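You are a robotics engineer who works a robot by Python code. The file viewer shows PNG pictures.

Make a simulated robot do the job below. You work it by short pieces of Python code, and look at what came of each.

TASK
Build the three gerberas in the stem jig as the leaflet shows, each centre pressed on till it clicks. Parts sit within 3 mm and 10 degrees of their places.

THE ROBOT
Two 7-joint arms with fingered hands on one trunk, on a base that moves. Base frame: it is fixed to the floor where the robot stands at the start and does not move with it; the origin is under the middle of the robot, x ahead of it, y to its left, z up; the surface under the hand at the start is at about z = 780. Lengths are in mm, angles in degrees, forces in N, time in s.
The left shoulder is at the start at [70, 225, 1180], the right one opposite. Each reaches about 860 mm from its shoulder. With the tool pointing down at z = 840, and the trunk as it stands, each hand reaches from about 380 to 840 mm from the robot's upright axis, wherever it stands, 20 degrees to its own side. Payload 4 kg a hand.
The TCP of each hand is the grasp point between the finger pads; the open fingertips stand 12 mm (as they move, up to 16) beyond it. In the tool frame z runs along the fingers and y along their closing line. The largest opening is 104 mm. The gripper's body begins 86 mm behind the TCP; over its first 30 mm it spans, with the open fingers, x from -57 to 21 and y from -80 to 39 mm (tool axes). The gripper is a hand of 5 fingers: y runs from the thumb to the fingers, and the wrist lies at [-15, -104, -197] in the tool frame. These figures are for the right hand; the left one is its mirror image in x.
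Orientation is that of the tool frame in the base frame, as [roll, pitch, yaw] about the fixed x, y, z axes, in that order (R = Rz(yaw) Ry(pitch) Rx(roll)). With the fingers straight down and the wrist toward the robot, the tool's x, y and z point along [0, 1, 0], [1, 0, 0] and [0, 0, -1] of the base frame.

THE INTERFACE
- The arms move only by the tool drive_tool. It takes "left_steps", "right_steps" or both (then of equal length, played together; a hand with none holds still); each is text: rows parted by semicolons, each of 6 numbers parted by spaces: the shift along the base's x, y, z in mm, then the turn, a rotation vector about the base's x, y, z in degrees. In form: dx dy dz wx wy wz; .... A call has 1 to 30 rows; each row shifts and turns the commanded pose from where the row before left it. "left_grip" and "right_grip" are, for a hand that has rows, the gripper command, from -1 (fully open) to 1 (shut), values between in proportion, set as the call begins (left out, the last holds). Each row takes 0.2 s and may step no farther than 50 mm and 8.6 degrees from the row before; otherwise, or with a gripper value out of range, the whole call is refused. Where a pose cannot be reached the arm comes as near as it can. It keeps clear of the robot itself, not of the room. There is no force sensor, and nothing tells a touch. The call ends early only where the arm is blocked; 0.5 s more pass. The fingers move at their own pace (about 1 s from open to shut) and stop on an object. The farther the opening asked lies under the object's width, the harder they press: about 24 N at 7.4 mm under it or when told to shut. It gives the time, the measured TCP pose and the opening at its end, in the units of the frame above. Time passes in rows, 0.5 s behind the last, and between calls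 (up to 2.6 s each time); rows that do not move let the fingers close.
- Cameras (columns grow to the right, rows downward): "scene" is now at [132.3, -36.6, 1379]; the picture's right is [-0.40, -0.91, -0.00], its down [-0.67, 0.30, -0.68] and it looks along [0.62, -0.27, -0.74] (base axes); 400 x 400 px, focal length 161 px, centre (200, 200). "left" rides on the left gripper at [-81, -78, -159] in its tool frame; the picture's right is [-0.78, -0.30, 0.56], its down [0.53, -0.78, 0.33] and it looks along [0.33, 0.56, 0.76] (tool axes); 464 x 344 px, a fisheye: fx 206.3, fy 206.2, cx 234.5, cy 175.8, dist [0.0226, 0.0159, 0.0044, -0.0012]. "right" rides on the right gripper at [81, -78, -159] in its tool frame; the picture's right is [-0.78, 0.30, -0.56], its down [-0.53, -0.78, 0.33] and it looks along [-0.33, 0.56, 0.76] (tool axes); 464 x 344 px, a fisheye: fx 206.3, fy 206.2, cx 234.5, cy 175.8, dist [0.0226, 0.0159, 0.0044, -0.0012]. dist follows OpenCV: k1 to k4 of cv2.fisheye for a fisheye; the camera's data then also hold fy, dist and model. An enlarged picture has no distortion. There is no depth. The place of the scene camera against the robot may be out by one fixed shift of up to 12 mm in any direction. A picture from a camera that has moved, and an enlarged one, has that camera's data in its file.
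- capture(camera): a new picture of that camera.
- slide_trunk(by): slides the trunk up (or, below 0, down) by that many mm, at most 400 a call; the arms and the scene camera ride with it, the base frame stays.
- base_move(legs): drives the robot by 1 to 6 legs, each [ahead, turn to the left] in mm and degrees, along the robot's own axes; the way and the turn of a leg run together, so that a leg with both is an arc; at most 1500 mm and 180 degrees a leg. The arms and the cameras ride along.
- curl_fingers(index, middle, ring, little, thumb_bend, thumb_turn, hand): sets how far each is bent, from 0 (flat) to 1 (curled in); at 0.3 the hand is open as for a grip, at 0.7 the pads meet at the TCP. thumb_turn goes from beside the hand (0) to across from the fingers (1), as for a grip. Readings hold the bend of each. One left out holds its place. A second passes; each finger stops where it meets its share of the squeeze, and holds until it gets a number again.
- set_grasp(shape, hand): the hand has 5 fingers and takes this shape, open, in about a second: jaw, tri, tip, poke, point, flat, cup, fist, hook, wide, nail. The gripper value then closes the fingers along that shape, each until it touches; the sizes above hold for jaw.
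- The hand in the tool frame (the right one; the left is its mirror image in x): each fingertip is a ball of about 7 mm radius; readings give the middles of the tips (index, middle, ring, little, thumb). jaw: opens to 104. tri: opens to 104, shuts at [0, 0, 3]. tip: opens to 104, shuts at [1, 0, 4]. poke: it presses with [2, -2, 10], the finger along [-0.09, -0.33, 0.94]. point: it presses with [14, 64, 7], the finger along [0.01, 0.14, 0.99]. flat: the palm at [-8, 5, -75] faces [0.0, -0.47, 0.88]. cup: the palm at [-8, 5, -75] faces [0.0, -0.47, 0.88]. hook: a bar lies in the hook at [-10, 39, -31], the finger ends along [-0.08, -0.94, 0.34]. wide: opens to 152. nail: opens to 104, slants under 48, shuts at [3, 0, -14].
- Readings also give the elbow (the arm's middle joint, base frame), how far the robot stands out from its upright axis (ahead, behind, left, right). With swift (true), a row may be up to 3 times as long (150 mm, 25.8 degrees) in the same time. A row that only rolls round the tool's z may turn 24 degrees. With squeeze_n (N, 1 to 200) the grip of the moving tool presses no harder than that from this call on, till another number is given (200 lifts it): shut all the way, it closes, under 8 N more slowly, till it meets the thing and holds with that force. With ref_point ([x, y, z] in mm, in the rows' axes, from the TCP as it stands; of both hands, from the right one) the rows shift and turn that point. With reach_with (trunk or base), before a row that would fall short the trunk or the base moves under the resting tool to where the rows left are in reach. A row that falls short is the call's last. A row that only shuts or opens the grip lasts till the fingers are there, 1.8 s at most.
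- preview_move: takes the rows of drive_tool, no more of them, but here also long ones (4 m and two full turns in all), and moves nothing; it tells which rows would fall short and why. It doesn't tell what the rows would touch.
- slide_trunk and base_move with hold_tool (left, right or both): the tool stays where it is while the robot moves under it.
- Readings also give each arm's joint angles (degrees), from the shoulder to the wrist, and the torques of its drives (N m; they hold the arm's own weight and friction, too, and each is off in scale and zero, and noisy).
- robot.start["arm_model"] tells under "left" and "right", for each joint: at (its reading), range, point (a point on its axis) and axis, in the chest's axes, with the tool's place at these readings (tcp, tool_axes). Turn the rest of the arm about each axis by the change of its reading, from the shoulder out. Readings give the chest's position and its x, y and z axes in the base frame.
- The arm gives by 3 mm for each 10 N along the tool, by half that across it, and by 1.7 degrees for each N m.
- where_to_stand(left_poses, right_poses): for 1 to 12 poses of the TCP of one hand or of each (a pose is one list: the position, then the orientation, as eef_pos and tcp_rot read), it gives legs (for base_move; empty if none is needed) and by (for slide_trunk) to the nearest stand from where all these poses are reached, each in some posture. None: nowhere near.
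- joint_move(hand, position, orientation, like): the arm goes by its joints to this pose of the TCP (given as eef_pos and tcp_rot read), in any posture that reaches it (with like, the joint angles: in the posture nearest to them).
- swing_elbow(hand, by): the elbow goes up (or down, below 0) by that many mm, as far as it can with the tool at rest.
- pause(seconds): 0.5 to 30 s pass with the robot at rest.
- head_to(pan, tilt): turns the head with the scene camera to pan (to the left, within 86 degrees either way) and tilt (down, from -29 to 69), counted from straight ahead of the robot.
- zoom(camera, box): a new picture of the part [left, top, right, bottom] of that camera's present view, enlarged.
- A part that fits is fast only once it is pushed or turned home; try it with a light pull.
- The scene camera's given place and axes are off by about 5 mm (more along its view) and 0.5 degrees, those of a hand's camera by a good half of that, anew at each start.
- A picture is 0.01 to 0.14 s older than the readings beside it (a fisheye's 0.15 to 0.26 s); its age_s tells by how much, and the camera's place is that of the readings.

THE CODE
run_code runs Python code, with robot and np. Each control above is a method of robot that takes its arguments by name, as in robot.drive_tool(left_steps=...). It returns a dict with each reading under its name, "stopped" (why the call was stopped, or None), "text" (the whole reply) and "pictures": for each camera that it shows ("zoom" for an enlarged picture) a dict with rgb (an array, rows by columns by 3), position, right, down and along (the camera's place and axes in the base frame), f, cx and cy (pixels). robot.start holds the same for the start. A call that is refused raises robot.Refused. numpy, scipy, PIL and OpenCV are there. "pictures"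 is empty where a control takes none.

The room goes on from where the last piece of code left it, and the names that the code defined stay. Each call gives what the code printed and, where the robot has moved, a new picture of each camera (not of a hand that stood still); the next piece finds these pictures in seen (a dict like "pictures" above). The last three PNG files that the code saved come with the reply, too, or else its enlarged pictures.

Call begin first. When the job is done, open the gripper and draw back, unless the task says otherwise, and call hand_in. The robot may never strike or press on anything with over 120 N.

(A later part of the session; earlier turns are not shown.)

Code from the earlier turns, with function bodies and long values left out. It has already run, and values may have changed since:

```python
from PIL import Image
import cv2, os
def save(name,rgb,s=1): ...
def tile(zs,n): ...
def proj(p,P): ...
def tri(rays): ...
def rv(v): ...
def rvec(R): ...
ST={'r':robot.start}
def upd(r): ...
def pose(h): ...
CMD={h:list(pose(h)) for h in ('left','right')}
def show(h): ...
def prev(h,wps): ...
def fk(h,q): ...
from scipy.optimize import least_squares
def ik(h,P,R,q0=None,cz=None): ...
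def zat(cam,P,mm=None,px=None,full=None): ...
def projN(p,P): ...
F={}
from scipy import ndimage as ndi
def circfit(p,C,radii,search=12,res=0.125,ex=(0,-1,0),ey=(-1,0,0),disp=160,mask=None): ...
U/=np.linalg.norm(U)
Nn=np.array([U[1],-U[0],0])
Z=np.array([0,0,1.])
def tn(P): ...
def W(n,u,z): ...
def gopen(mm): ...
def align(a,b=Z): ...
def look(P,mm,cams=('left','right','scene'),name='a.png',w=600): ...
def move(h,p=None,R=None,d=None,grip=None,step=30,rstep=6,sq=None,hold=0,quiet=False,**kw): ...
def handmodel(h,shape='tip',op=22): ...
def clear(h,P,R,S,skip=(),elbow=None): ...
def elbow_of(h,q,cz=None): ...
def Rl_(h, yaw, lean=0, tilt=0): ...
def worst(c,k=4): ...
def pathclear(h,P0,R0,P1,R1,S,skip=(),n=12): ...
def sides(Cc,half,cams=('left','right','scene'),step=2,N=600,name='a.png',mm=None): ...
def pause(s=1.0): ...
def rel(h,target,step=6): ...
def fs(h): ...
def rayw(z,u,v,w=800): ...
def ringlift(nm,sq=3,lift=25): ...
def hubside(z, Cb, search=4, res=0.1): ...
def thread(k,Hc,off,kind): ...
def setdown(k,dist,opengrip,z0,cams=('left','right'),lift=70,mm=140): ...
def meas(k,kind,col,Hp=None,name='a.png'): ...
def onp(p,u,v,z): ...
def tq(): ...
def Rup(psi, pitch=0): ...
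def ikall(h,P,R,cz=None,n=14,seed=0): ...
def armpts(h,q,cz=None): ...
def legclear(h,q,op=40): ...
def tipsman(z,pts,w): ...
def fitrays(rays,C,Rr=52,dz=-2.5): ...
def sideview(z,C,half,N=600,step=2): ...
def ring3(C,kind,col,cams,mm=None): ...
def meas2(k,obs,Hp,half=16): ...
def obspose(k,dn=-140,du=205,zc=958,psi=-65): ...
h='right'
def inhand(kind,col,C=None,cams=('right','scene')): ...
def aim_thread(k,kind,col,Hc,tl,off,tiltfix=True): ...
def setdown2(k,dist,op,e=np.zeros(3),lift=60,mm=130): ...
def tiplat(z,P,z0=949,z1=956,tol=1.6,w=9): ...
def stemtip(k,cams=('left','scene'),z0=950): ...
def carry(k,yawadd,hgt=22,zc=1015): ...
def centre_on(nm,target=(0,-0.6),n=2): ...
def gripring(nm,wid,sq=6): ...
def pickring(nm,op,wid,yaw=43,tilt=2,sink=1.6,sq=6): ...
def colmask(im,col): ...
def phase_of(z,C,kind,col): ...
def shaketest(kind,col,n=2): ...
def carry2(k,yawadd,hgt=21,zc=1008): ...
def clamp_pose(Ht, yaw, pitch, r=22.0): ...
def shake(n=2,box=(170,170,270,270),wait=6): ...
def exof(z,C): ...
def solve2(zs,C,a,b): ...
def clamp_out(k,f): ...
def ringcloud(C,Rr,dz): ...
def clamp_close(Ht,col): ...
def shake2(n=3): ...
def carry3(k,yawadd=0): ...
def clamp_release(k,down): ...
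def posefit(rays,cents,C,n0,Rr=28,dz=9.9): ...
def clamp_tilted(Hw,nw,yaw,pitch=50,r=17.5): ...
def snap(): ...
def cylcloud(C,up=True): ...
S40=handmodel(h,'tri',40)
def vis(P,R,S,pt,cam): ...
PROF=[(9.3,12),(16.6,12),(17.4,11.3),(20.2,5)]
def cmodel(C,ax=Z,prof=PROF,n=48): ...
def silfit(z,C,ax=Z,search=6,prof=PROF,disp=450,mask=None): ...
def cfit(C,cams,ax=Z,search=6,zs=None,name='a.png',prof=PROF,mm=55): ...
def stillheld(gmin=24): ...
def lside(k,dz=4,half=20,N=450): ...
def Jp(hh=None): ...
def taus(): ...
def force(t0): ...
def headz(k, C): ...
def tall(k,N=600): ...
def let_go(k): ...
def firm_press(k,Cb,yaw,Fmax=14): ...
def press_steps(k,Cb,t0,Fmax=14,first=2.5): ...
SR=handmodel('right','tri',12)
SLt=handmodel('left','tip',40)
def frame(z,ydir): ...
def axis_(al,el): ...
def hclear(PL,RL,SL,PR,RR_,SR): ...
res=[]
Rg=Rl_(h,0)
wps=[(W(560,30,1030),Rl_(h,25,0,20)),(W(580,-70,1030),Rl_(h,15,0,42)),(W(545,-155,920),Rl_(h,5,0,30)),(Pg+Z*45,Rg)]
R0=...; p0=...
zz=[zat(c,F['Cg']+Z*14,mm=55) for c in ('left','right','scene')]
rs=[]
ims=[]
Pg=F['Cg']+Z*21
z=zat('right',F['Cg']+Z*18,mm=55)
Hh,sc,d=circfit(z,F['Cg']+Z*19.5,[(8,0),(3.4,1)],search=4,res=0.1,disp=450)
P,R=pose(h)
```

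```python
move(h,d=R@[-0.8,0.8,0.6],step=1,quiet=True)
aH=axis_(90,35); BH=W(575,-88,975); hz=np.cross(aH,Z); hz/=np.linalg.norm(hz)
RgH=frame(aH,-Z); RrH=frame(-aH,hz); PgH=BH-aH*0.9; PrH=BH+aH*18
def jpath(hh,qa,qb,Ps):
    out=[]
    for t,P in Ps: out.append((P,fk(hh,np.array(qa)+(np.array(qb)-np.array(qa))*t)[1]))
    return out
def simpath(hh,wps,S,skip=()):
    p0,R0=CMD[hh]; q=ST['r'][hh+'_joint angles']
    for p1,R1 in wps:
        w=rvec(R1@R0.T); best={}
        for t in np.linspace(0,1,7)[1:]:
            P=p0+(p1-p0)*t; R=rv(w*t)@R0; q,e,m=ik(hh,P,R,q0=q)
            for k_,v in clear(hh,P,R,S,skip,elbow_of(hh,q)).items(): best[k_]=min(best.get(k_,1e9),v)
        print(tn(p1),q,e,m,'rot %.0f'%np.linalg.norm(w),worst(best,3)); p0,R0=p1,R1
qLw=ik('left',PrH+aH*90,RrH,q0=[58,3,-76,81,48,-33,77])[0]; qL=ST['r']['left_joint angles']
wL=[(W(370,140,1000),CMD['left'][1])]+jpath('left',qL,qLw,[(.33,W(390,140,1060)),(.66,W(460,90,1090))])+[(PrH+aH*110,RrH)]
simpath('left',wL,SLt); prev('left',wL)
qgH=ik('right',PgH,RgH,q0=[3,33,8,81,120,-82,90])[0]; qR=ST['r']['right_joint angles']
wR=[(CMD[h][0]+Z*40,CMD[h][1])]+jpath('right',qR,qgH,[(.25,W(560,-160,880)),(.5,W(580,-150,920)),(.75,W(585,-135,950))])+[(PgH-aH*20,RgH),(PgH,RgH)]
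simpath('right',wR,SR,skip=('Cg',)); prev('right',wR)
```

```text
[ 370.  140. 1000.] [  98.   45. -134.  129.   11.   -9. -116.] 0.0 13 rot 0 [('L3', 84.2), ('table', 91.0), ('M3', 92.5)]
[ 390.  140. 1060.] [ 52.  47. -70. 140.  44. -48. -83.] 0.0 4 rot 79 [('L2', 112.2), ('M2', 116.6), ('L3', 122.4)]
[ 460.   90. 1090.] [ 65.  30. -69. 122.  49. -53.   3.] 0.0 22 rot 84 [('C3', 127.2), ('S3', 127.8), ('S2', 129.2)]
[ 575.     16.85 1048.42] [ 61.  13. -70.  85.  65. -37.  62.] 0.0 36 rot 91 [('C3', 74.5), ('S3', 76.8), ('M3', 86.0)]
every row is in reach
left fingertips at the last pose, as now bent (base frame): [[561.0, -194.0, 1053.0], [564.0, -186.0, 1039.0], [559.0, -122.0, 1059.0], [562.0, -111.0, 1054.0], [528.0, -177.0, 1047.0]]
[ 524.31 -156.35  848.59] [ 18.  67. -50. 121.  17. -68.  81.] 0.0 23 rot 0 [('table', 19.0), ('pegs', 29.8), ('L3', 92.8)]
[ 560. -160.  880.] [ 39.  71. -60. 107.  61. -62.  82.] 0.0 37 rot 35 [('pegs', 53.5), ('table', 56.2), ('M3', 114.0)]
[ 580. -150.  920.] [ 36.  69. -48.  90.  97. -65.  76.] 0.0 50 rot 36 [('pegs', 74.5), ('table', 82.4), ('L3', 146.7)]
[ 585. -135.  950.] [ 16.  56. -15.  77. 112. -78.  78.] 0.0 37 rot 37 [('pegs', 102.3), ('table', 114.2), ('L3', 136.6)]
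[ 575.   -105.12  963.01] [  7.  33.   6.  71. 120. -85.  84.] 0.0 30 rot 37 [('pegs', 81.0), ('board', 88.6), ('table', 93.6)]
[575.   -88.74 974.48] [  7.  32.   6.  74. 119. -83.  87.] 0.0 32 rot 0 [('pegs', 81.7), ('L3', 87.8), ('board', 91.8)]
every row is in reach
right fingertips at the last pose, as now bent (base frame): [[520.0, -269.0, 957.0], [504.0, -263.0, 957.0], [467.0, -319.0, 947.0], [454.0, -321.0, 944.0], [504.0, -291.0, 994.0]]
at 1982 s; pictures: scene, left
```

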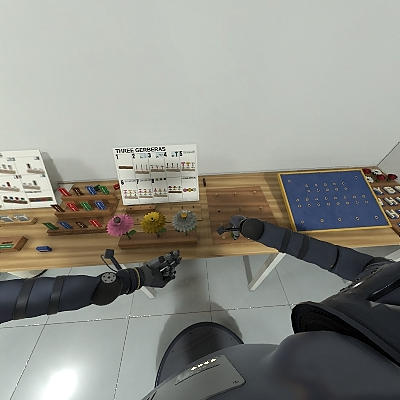

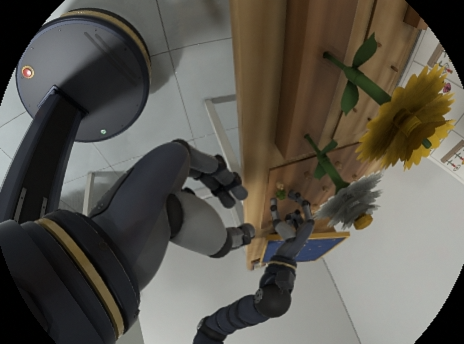

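```python
wL=[(W(390,140,1010),CMD['left'][1])]+jpath('left',qL,qLw,[(.33,W(450,160,1075)),(.66,W(500,100,1090))])+[(PrH+aH*110,RrH)]
simpath('left',wL,SLt)
for p1,R1 in wL: move('left',p1,R1,step=20,rstep=5)
r=upd(robot.set_grasp(shape='tip',hand='left')); move('left',grip=gopen(42),hold=4,quiet=True); pause(0.5); fs('left')
P,R=pose(h)
z=zat('right',F['Cg']+Z*18,mm=55); Hh,sc,d=circfit(z,F['Cg']+Z*19.5,[(8,0),(3.4,1)],search=4,res=0.1,disp=450); print(R.T@(Hh-P),sc); show(h)
zs=look(F['Cg']+Z*18,60,name='a.png')
```

```text
[ 390.  140. 1010.] [ 102.   42. -135.  126.    7.   -7. -109.] 0.0 12 rot 0 [('L3', 80.9), ('L2', 88.5), ('M3', 89.4)]
[ 450.  160. 1075.] [ 61.  45. -71. 129.  57. -44. -91.] 0.0 15 rot 79 [('L2', 95.6), ('M2', 96.1), ('S2', 100.6)]
[ 500.  100. 1090.] [ 66.  28. -67. 114.  54. -50.  -4.] 0.0 30 rot 84 [('S2', 115.2), ('C3', 117.7), ('S3', 119.7)]
[ 575.     16.85 1048.42] [ 61.  13. -70.  85.  65. -37.  62.] 0.0 36 rot 91 [('C3', 74.6), ('S3', 76.8), ('M3', 86.0)]
left t 1983.6 pos [ 414.3   -1.7 1009.5] err [-0.06  1.12 -0.5 ] rerr [-0.02  0.1   0.14] open 21.4 q [ 103.   42. -137.  126.   -4.   -6.  -97.]
left t 1987.2 pos [ 478.8   -2.  1074.2] err [ 1.22  2.69 -0.8 ] rerr [0.11 0.18 0.13] open 21.4 q [ 101.   44. -116.  129.   36.  -20.  -52.]
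left t 1991.1 pos [ 503.7  -77.1 1089. ] err [-0.16  1.14 -1.  ] rerr [ 0.14  0.45 -0.18] open 21.4 q [ 83.  31. -86. 114.  55. -38.   8.]
left t 1995.5 pos [ 546.1 -181.6 1048.8] err [0.44 0.52 0.38] rerr [-0.05  0.14 -0.23] open 21.4 q [ 63.  14. -71.  86.  66. -36.  63.]
tip [0.53, 0.93, 0.95, 0.96, 0.54, 1.0] [  0.5  28.    4.6   9.2  -3.5 -46.8  24.2  -8.6 -54.4  35.7  -7.6 -61.9   0.  -29.3   3.9] 41.4
[-1.33 -2.64  0.4 ] 0.2152814269065857
right t 1999.0 pos [ 437.8 -327.6  807.2] err [-0.64 -0.31 -1.39] rerr [ 0.41 -0.04 -0.26] open 29.4 q [ -2.  52. -27. 116.  10. -67.  66.]
at 1999 s; pictures: scene, left, a.png
```

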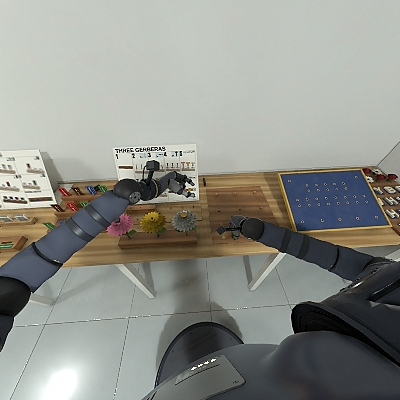

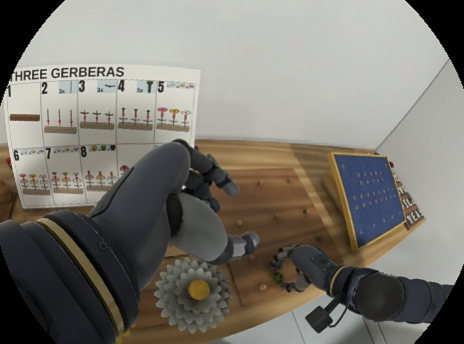

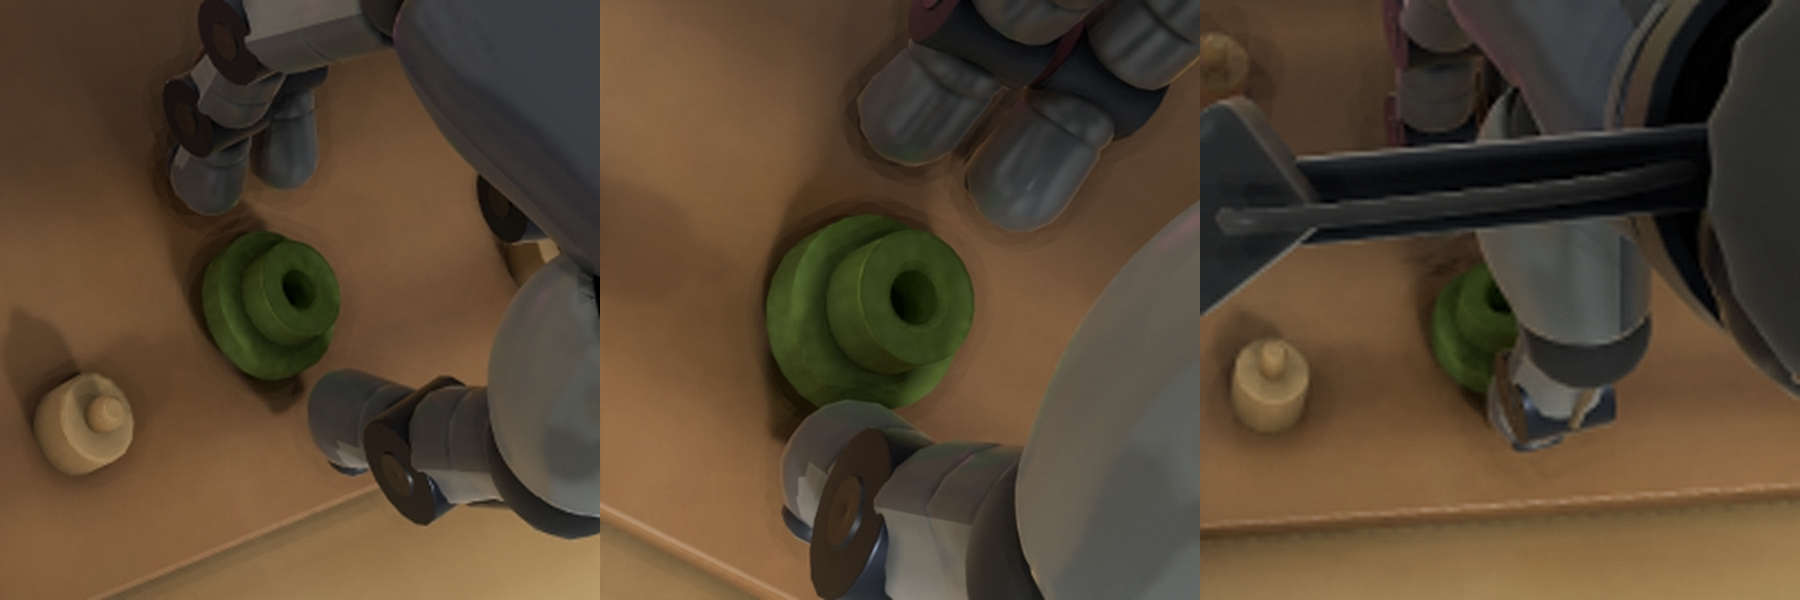

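```python
P,R=pose(h)
o,d=rayw(zs[1],313,297,600); X=o+d*((P[2]-0.8-o[2])/d[2]); print('right only',R.T@(X-P))
X,e=tri([rayw(zs[1],313,297,600),rayw(zs[0],297,290,600)]); print(R.T@(X-P),e)
for nm,z,pts in (('right',zs[1],[(315,115),(420,180),(240,465)]),('left',zs[0],[(207,180),(289,158),(352,412)])):
    for (u,v),tp in zip(pts,np.array(ST['r'][h+'_fingertips'])[[0,1,4]]):
        print(nm,(u,v),np.round(proj(z,P+R@tp)*600/z['rgb'].shape[1]))
```

```text
right only [-1.24 -2.54  0.8 ]
[-2.09 -1.66  2.93] [0.17 0.17]
right (315, 115) [302.  92.]
right (420, 180) [408. 161.]
right (240, 465) [238. 463.]
left (207, 180) [195. 168.]
left (289, 158) [269. 147.]
left (352, 412) [344. 423.]
at 1999 s; pictures: none, as the robot has not moved
```

```python
move(h,d=R@[-0.6,-1.0,0],step=1,quiet=True); pause(0.4)
move(h,grip=1,sq=4,hold=8,quiet=True); pause(0.6); fs(h); tq()
move(h,d=Z*20,step=4,quiet=True); pause(0.6); fs(h)
P,R=pose(h); zs=look(P+R@[0,0,8],60,name='a.png')
```

```text
tri [0.66, 0.66, 0.99, 1.0, 0.66, 1.0] [  8.6  11.9   4.7  -9.9  11.6   4.9 -24.4  -5.5 -62.3 -35.6  -7.1 -67.7   0.1 -13.7   3.4] 9.6
[ 4.69  5.28  3.64  6.72 -0.38  0.45  0.05] [ 434.4 -327.7  807.1] [  8.6  11.9   4.7   0.1 -13.7   3.4]
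tri [0.66, 0.66, 1.0, 1.0, 0.66, 1.0] [  8.6  11.9   4.7  -8.   12.    3.6 -24.4  -5.5 -62.3 -36.   -7.1 -68.1   0.1 -13.7   3.4] 9.3
at 2005 s; pictures: scene, right, a.png
```

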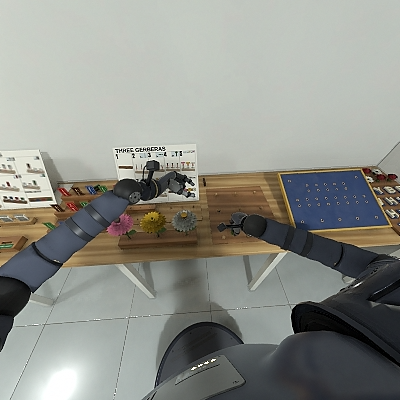

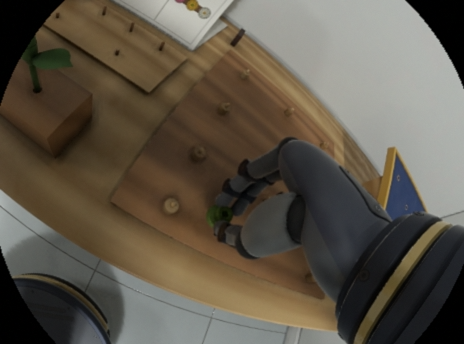

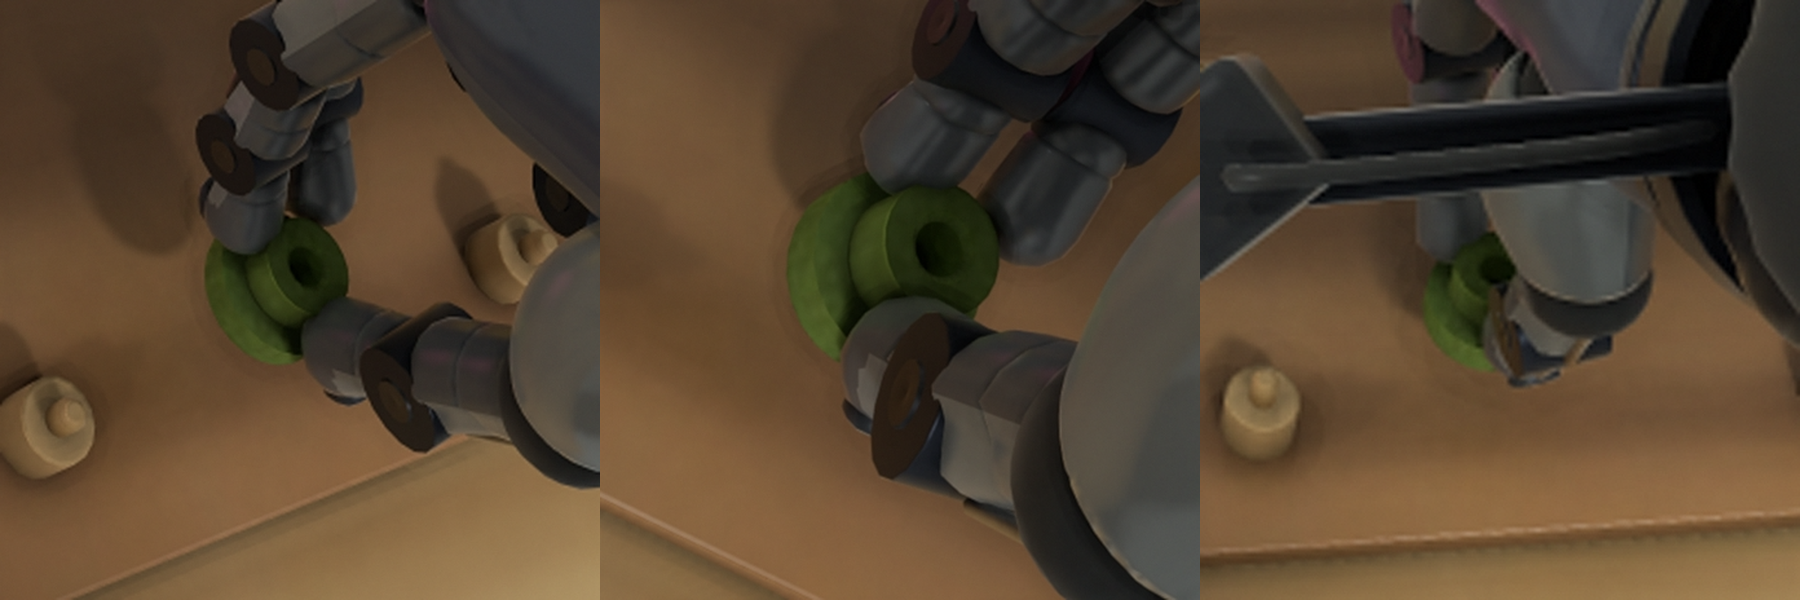

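```python
ims=[]
for p1,R1 in wR[1:]:
    move(h,p1,R1,step=12,rstep=4); stillheld(20)
    P,R=pose(h); z=zat(h,P+R@[0,0,8],mm=60); ims.append(np.array(Image.fromarray(z['rgb']).resize((360,360))))
save('b.png',tile(ims,5))
pause(0.5); fs(h); P,R=pose(h); zs=look(P+R@[0,0,12],70,name='a.png')
```

```text
right t 2007.7 pos [ 468.9 -343.5  878.4] err [-1.79 -0.5  -1.6 ] rerr [ 0.39  0.04 -0.22] open 9.3 q [ 10.  53. -14. 107.  49. -81.  68.]
right t 2009.9 pos [ 490.9 -339.8  917.6] err [-2.01  0.7  -2.4 ] rerr [ 0.32  0.09 -0.4 ] open 9.3 q [ 15.  48.  -4.  90.  73. -90.  74.]
right t 2012.4 pos [ 502.1 -329.5  948.4] err [-0.67 -1.36 -1.6 ] rerr [ 0.43  0.39 -0.18] open 9.3 q [ 13.  40.   6.  77.  93. -93.  82.]
right t 2014.8 pos [ 502.3 -298.3  961. ] err [-1.37 -1.66 -2.01] rerr [ 0.29  0.21 -0.26] open 7.1 q [  8.  26.  16.  71. 111. -92.  87.]
right t 2015.6 pos [ 508.2 -280.8  973.5] err [-1.11  0.46 -0.98] rerr [ 0.07  0.19 -0.06] open 7.1 q [  8.  26.  15.  74. 110. -90.  90.]
tri [0.65, 0.68, 0.99, 1.0, 0.67, 1.0] [  8.4  11.7   4.1  -9.    9.4   3.6 -25.3  -5.6 -61.3 -36.6  -6.9 -66.8   0.1 -13.7   3.4] 7.1
at 2016 s; pictures: scene, right, b.png, a.png
```

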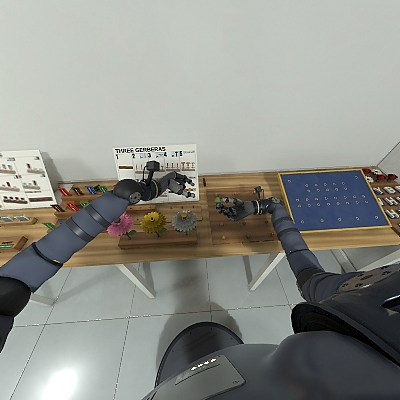

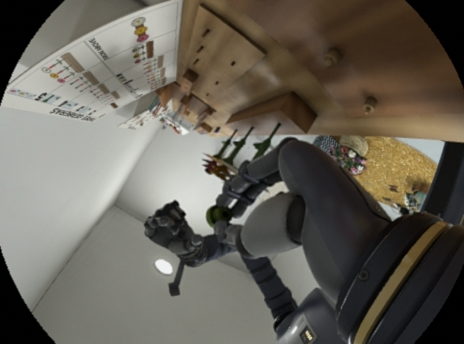

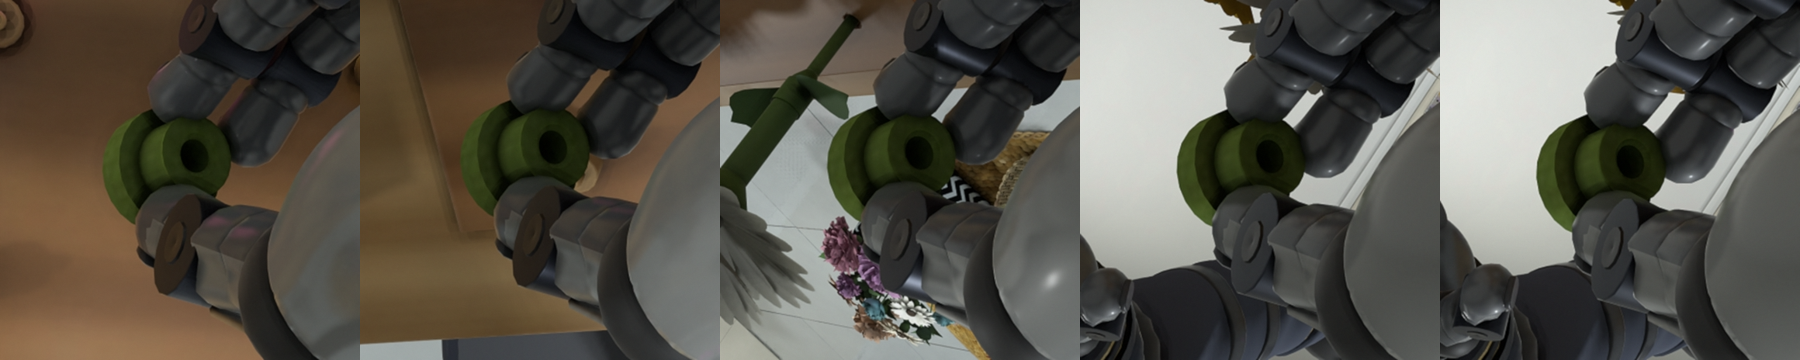

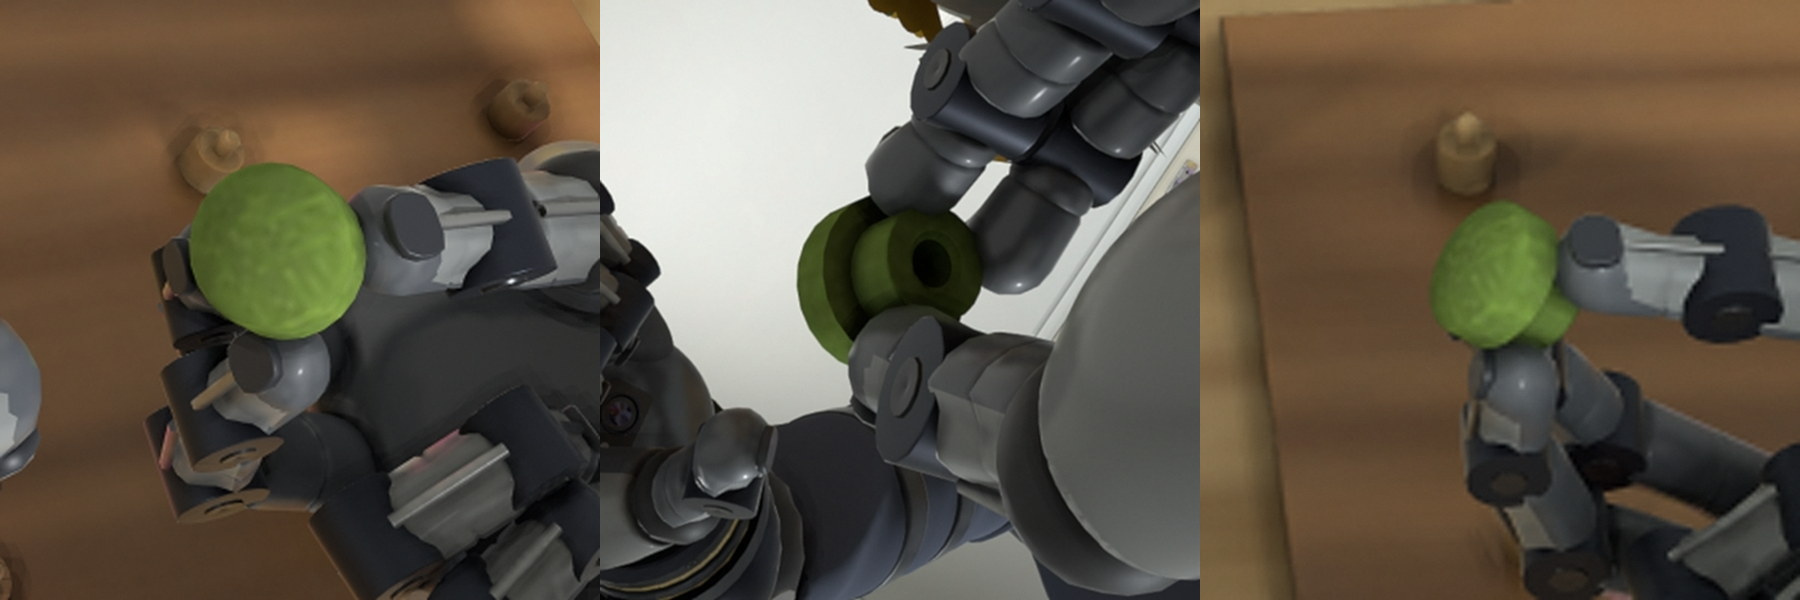

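```python
def gmask(im):
    im=cv2.GaussianBlur(im,(0,0),0.8).astype(float); r,g,b=im[...,0],im[...,1],im[...,2]
    return (g>r*1.04)&(g>b*1.45)&(g>14)
FULL=[(0,8),(9.3,8)]
def sdist(z,C,ax,pts):
    out=[]
    hs=[]
    for prof in (PROF,FULL):
        u,v=projN(z,cmodel(C,ax,prof,64)); hs.append(cv2.convexHull(np.c_[u,v].astype(np.float32)))
    sc=z['f']/((C-z['position'])@z['along'])
    return np.array([max(cv2.pointPolygonTest(H,(float(p[0]),float(p[1])),True) for H in hs) for p in pts])/sc
def gfit(zs,C,ax,holes=(),name='b.png'):
    cps=[]
    for z in zs:
        m=gmask(z['rgb']); lab,n_=ndi.label(m); u,v=proj(z,C+ax*12)
        if n_==0: cps.append(np.zeros((0,2))); continue
        ids=[i for i in range(1,n_+1) if (lab==i).sum()>300]; cm=ndi.center_of_mass(m,lab,ids)
        sc=z['f']/((C-z['position'])@z['along'])
        m=np.isin(lab,[i for i,c in zip(ids,cm) if np.hypot(c[1]-u,c[0]-v)<16*sc]); m=ndi.binary_fill_holes(m)
        cs=cv2.findContours(m.astype(np.uint8),cv2.RETR_EXTERNAL,cv2.CHAIN_APPROX_NONE)[0]
        p=np.vstack([c[:,0] for c in cs]).astype(float)+.5; cps.append(p[::max(len(p)//70,1)])
    Q=align(ax)
    def unpack(x):
        a=Q@np.r_[x[3:5]/15,1]; a/=np.linalg.norm(a); return C+ax*12+x[:3]-a*12,a
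    def f(x):
        Cc,a=unpack(x); res=[]
        for z,p in zip(zs,cps):
            d=sdist(z,Cc,a,p); res+=list(np.where(d>0,np.minimum(d,0.5)+0.02*d,2*d))
        for (o,d) in holes: res+=list(3*np.cross(Cc-o,d))
        return np.array(res)
    x=np.zeros(5)
    for it in range(2): x=least_squares(f,x,loss='soft_l1',f_scale=0.5,diff_step=None,jac=lambda x:np.array([(f(x+e*0.15)-f(x-e*0.15))/0.3 for e in np.eye(5)]).T,max_nfev=25).x
    Cc,a=unpack(x); ims=[]
    for z,p in zip(zs,cps):
        im=np.array(Image.fromarray(z['rgb']).resize((600,600))); k_=600/z['rgb'].shape[1]
        for q in p: cv2.circle(im,(int(q[0]*k_),int(q[1]*k_)),1,(0,0,255),-1)
        u,v=projN(z,cmodel(Cc,a,PROF[:2]+PROF[3:]+FULL[:1],40))
        for q in zip(u,v): cv2.circle(im,(int(q[0]*k_),int(q[1]*k_)),1,(255,0,0),-1)
        ims.append(im)
    save(name,tile(ims,len(ims))); return Cc,a
P,R=pose(h)
Cg_,ag=gfit(zs,P+R@[1,-1,1],R[:,2],holes=[rayw(zs[1],332,263,600)])
print('in right tool',R.T@(Cg_-P),R.T@ag,tn(Cg_),tn(ag))
```

```text
in right tool [ 2.64 -0.67  0.41] [ 0.07 -0.06  1.  ] [576.45 -89.06 974.28] [0.07 0.78 0.62]
at 2016 s; pictures: b.png
```

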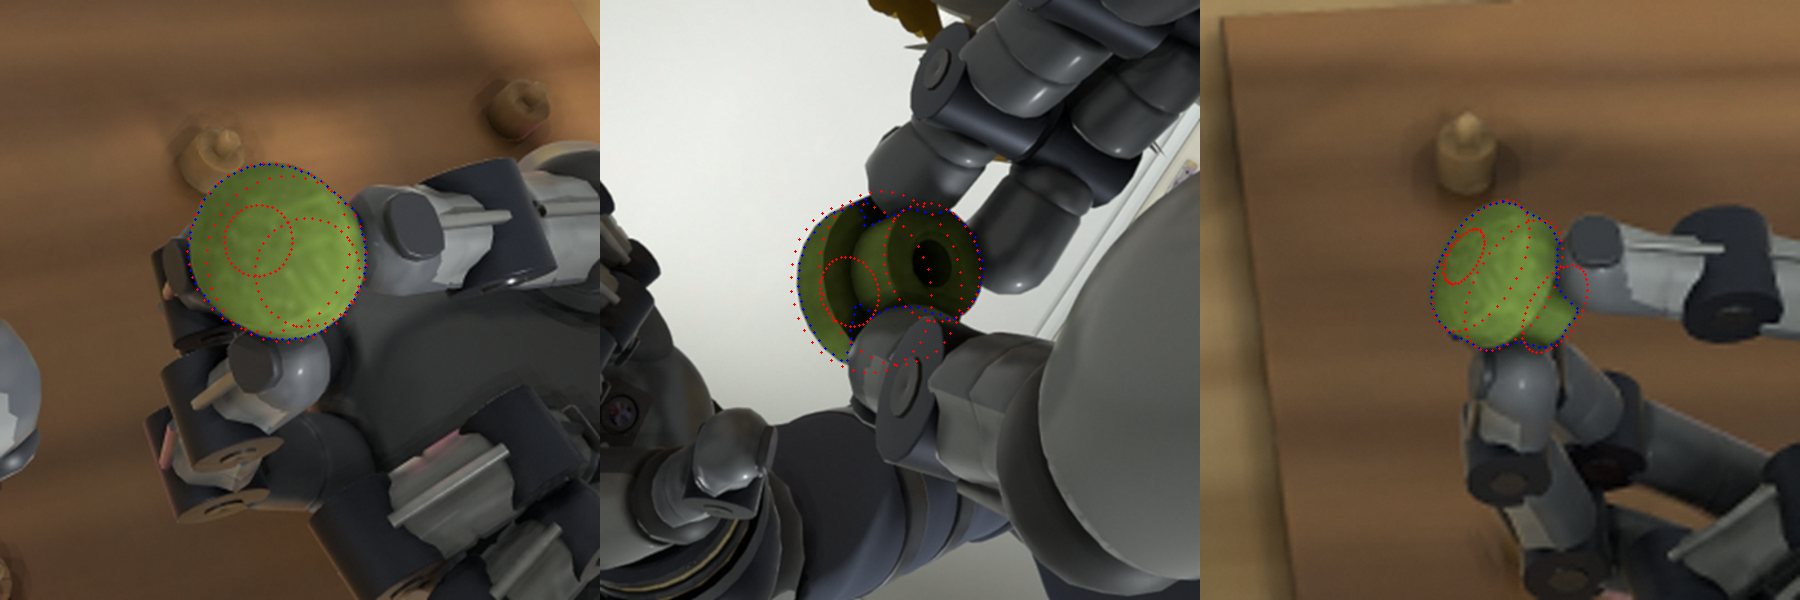

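```python
yL=np.cos(np.radians(75))*R[:,1]+np.sin(np.radians(75))*R[:,0]
RrH=frame(-ag,yL); PrH=Cg_+ag*18.5
print(worst(clear('left',PrH,RrH,SLt,skip=('Cg',),elbow=elbow_of('left',ik('left',PrH,RrH)[0]))),ik('left',PrH,RrH),hclear(PrH,RrH,handmodel('left','tip',22),P,R,handmodel('right','tri',10)))
prev('left',[(PrH+ag*60,RrH),(PrH+ag*22,RrH),(PrH,RrH)])
move('left',PrH+ag*60,RrH,step=12,rstep=4); move('left',PrH+ag*22,RrH,step=8); pause(0.5); fs(h); show(h)
zs=look(Cg_+ag*14,70,name='a.png')
Cg_,ag2=gfit(zs,Cg_,ag); PL,RL=pose('left'); print('in left tool: head mid',RL.T@(Cg_+ag2*14.3-PL),RL.T@ag2)
```

```text
[('S3', 42.6), ('M3', 46.1), ('L3', 51.5), ('C3', 52.2)] (array([ 64.,  -2., -79.,  72.,  57., -43.,  83.]), 0.0, 21) 3.8694317196331234
every row is in reach
left fingertips at the last pose, as now bent (base frame): [[542.0, -277.0, 977.0], [529.0, -227.0, 1009.0], [528.0, -210.0, 1003.0], [530.0, -199.0, 999.0], [489.0, -263.0, 991.0]]
left t 2017.5 pos [ 537.7 -226.5 1024.1] err [0.69 0.03 1.05] rerr [ 0.16  0.28 -0.25] open 41.4 q [ 66.   4. -73.  77.  62. -49.  77.]
left t 2019.0 pos [ 524.1 -253.   999.9] err [-0.1   0.41  0.46] rerr [ 0.07  0.14 -0.2 ] open 41.4 q [ 63.  -0. -74.  74.  58. -47.  79.]
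tri [0.65, 0.68, 0.99, 1.0, 0.67, 1.0] [  8.4  11.7   4.1  -9.    9.4   3.6 -25.3  -5.6 -61.3 -36.6  -6.9 -66.8   0.1 -13.7   3.4] 7.1
right t 2019.5 pos [ 508.4 -283.   973.2] err [-0.91 -1.74 -1.28] rerr [ 0.22  0.02 -0.16] open 7.1 q [  8.  26.  15.  74. 110. -90.  90.]
in left tool: head mid [-0.11  0.78 27.37] [ 0.   -0.01 -1.  ]
at 2019 s; pictures: scene, left, a.png, b.png
```

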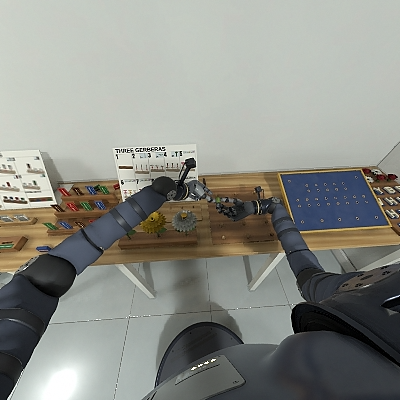

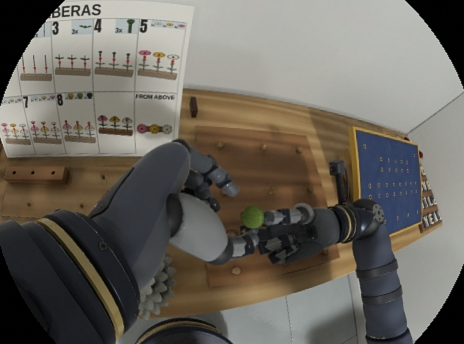

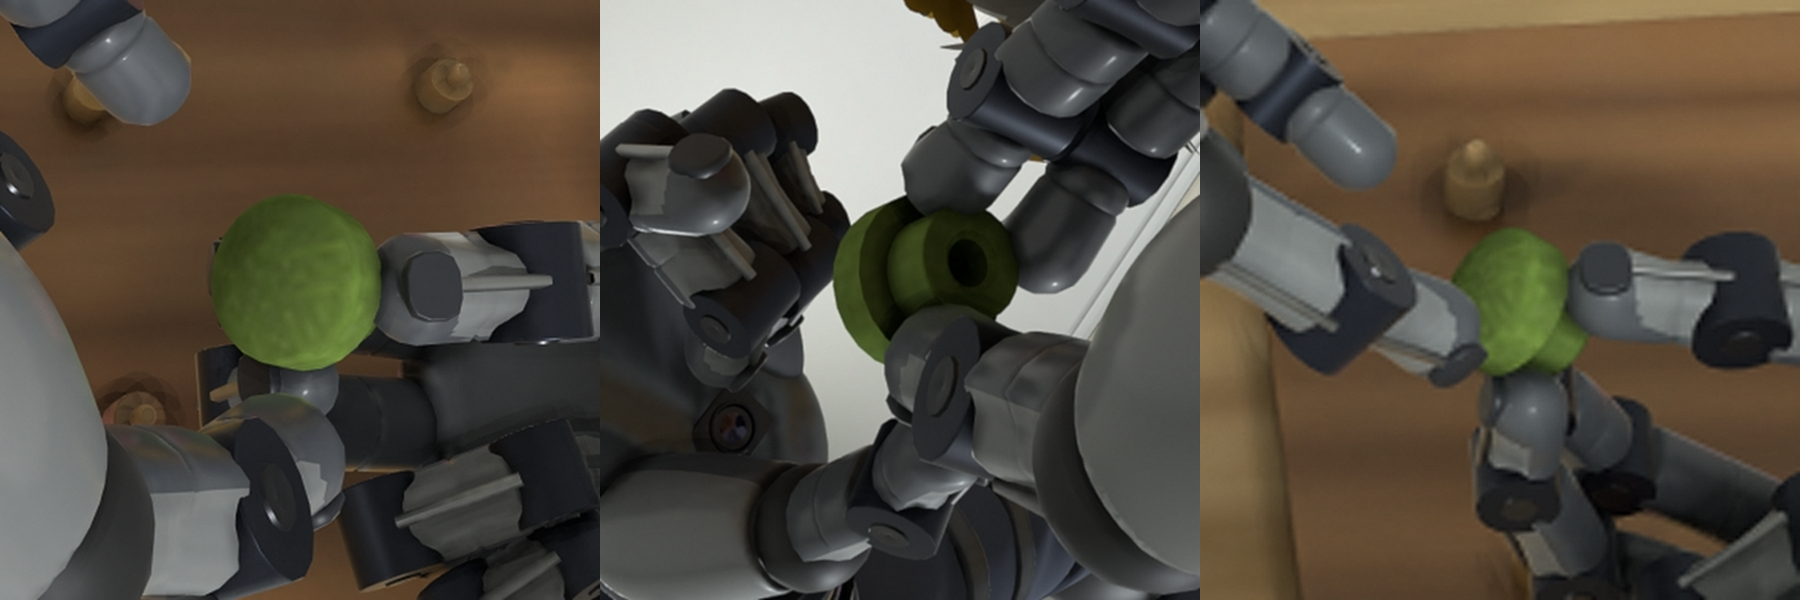

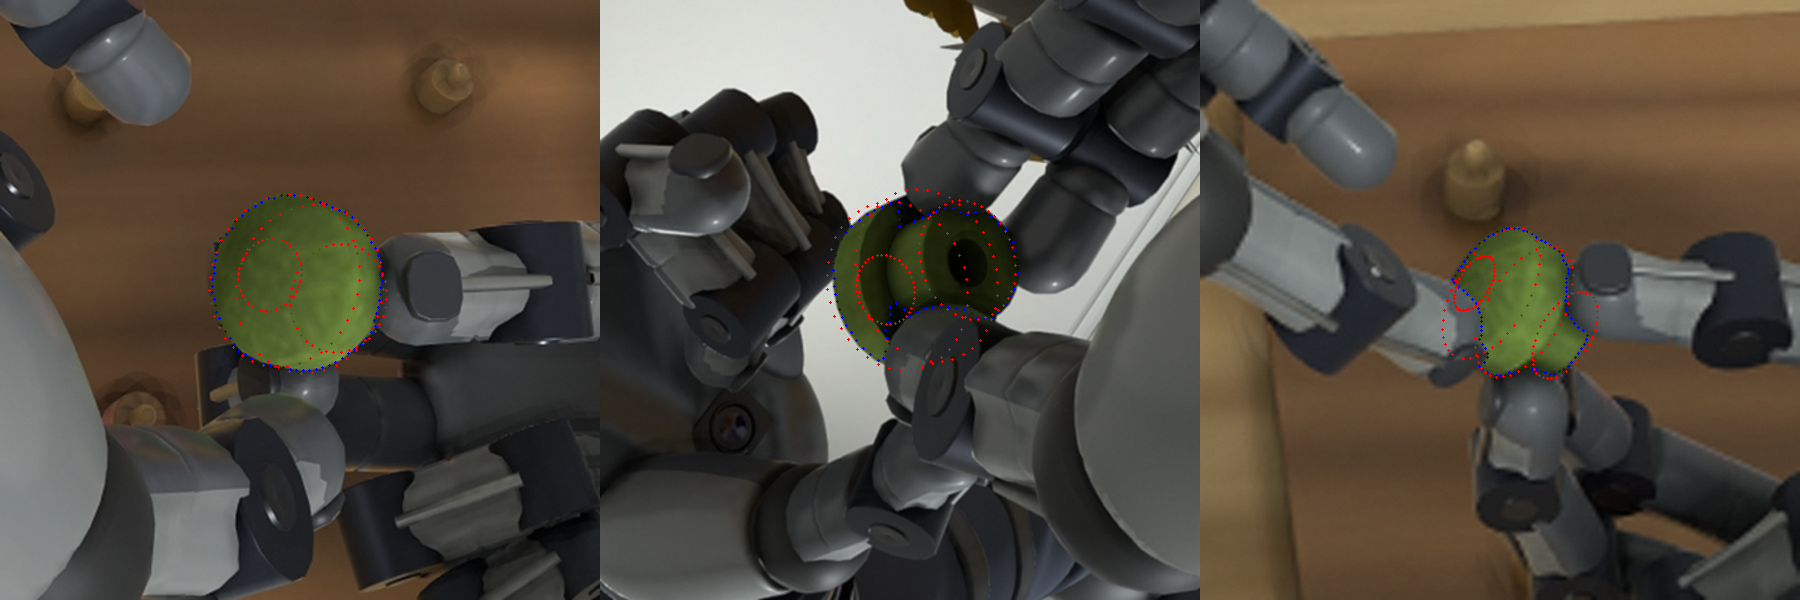

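```python
e=RL.T@(Cg_+ag2*13.8-PL)-[0.2,-0.4,4.2]
move('left',d=RL@e,step=4); pause(0.5)
zs=look(Cg_+ag*14,70,name='a.png')
Cg_,ag2=gfit(zs,Cg_,ag2); PL,RL=pose('left'); print('in left tool: head mid',RL.T@(Cg_+ag2*13.8-PL),RL.T@ag2); fs('left'); fs(h)
```

```text
left t 2020.9 pos [ 517.1 -270.3  984.4] err [-0.16  0.29 -0.27] rerr [-0.04  0.2  -0.17] open 41.4 q [ 66.  -2. -81.  72.  59. -42.  83.]
in left tool: head mid [ 0.06 -2.19  3.27] [ 0.05 -0.05 -1.  ]
tip [0.53, 0.93, 0.95, 0.96, 0.54, 1.0] [  0.5  28.    4.6   9.2  -3.5 -46.8  24.2  -8.6 -54.4  35.7  -7.6 -61.9   0.  -29.3   3.9] 41.4
tri [0.66, 0.69, 0.99, 1.0, 0.67, 1.0] [  8.4  11.7   4.1  -8.8   9.7   2.7 -25.3  -5.6 -61.3 -36.6  -6.9 -66.8   0.1 -13.7   3.4] 7.3
at 2021 s; pictures: scene, left, a.png, b.png
```

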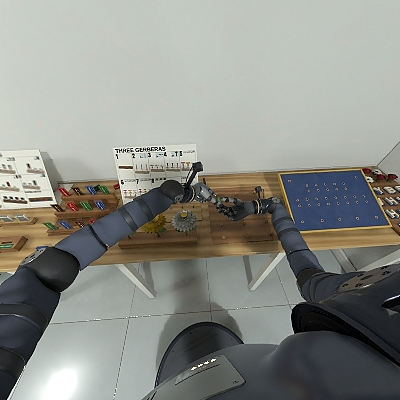

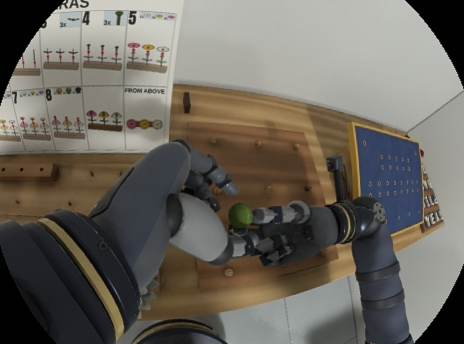

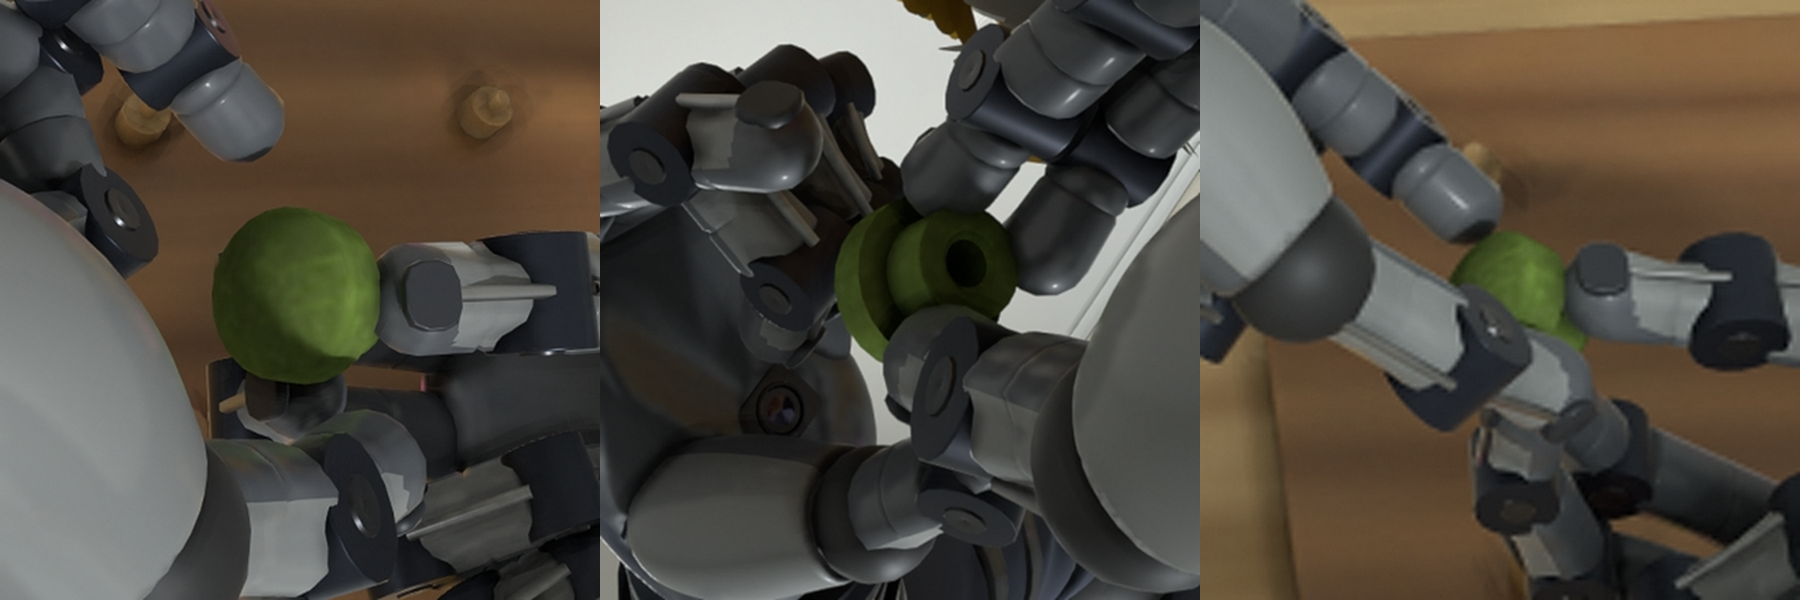

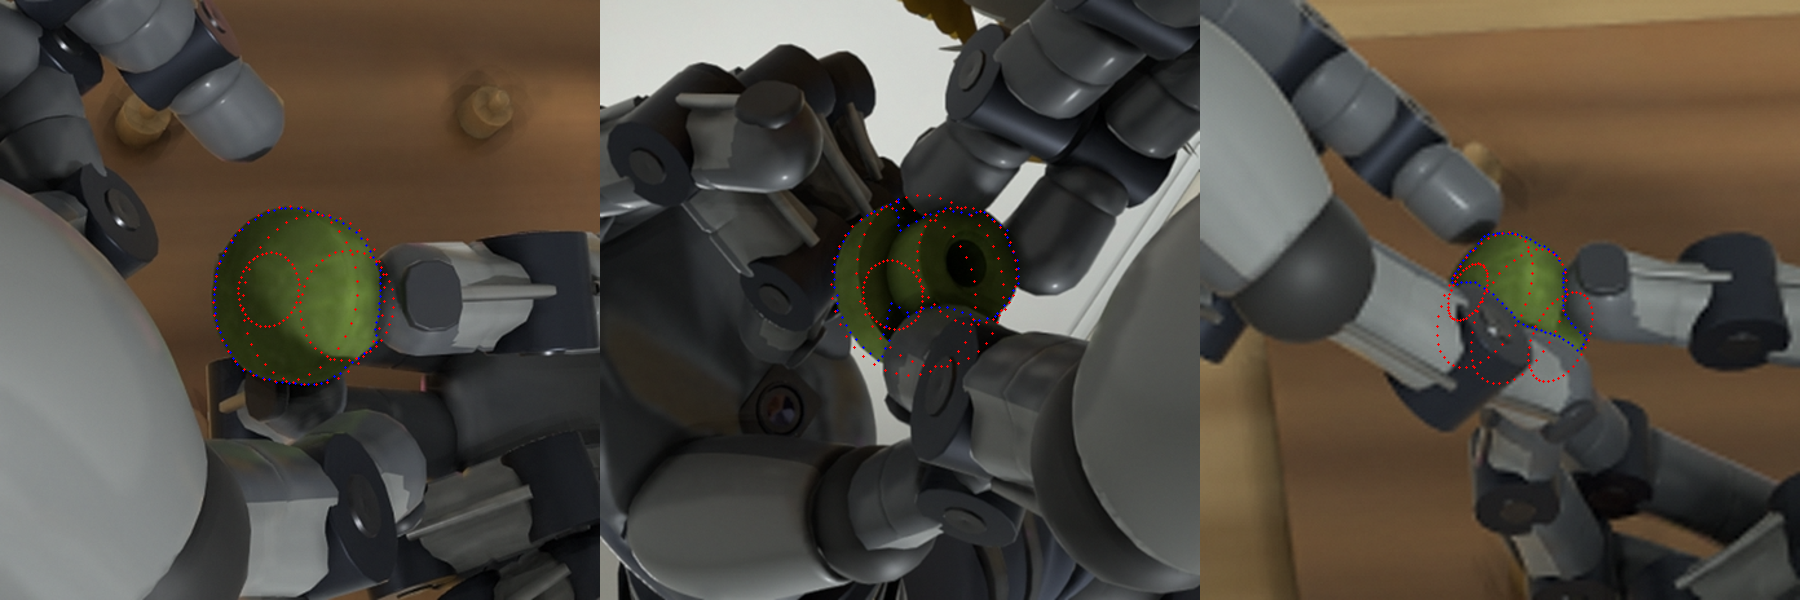

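```python
move('left',d=RL@[0,-1.0,-0.3],step=1,quiet=True); pause(0.3)
move('left',grip=1,sq=4,hold=8,quiet=True); pause(0.8); fs('left'); fs(h)
zs=look(Cg_+ag*14,70,name='a.png')
Cg_,ag2=gfit(zs,Cg_,ag2); PL,RL=pose('left'); print('in left tool: head mid',RL.T@(Cg_+ag2*13.8-PL),RL.T@ag2)
```

```text
tip [0.62, 0.98, 1.0, 1.0, 0.62, 1.0] [ -0.2  16.3   3.3   8.3  -3.3 -55.5  25.2  -5.  -62.1  36.1  -6.3 -68.2   0.  -18.    2.6] 18.5
tri [0.66, 0.68, 0.99, 1.0, 0.66, 1.0] [  9.1  11.3   4.3  -8.1  10.3   3.2 -25.3  -5.6 -61.3 -36.6  -6.9 -66.8   0.1 -13.7   3.4] 9.1
in left tool: head mid [ 1.38 -1.06  4.55] [ 0.07  0.01 -1.  ]
at 2027 s; pictures: scene, left, a.png, b.png
```

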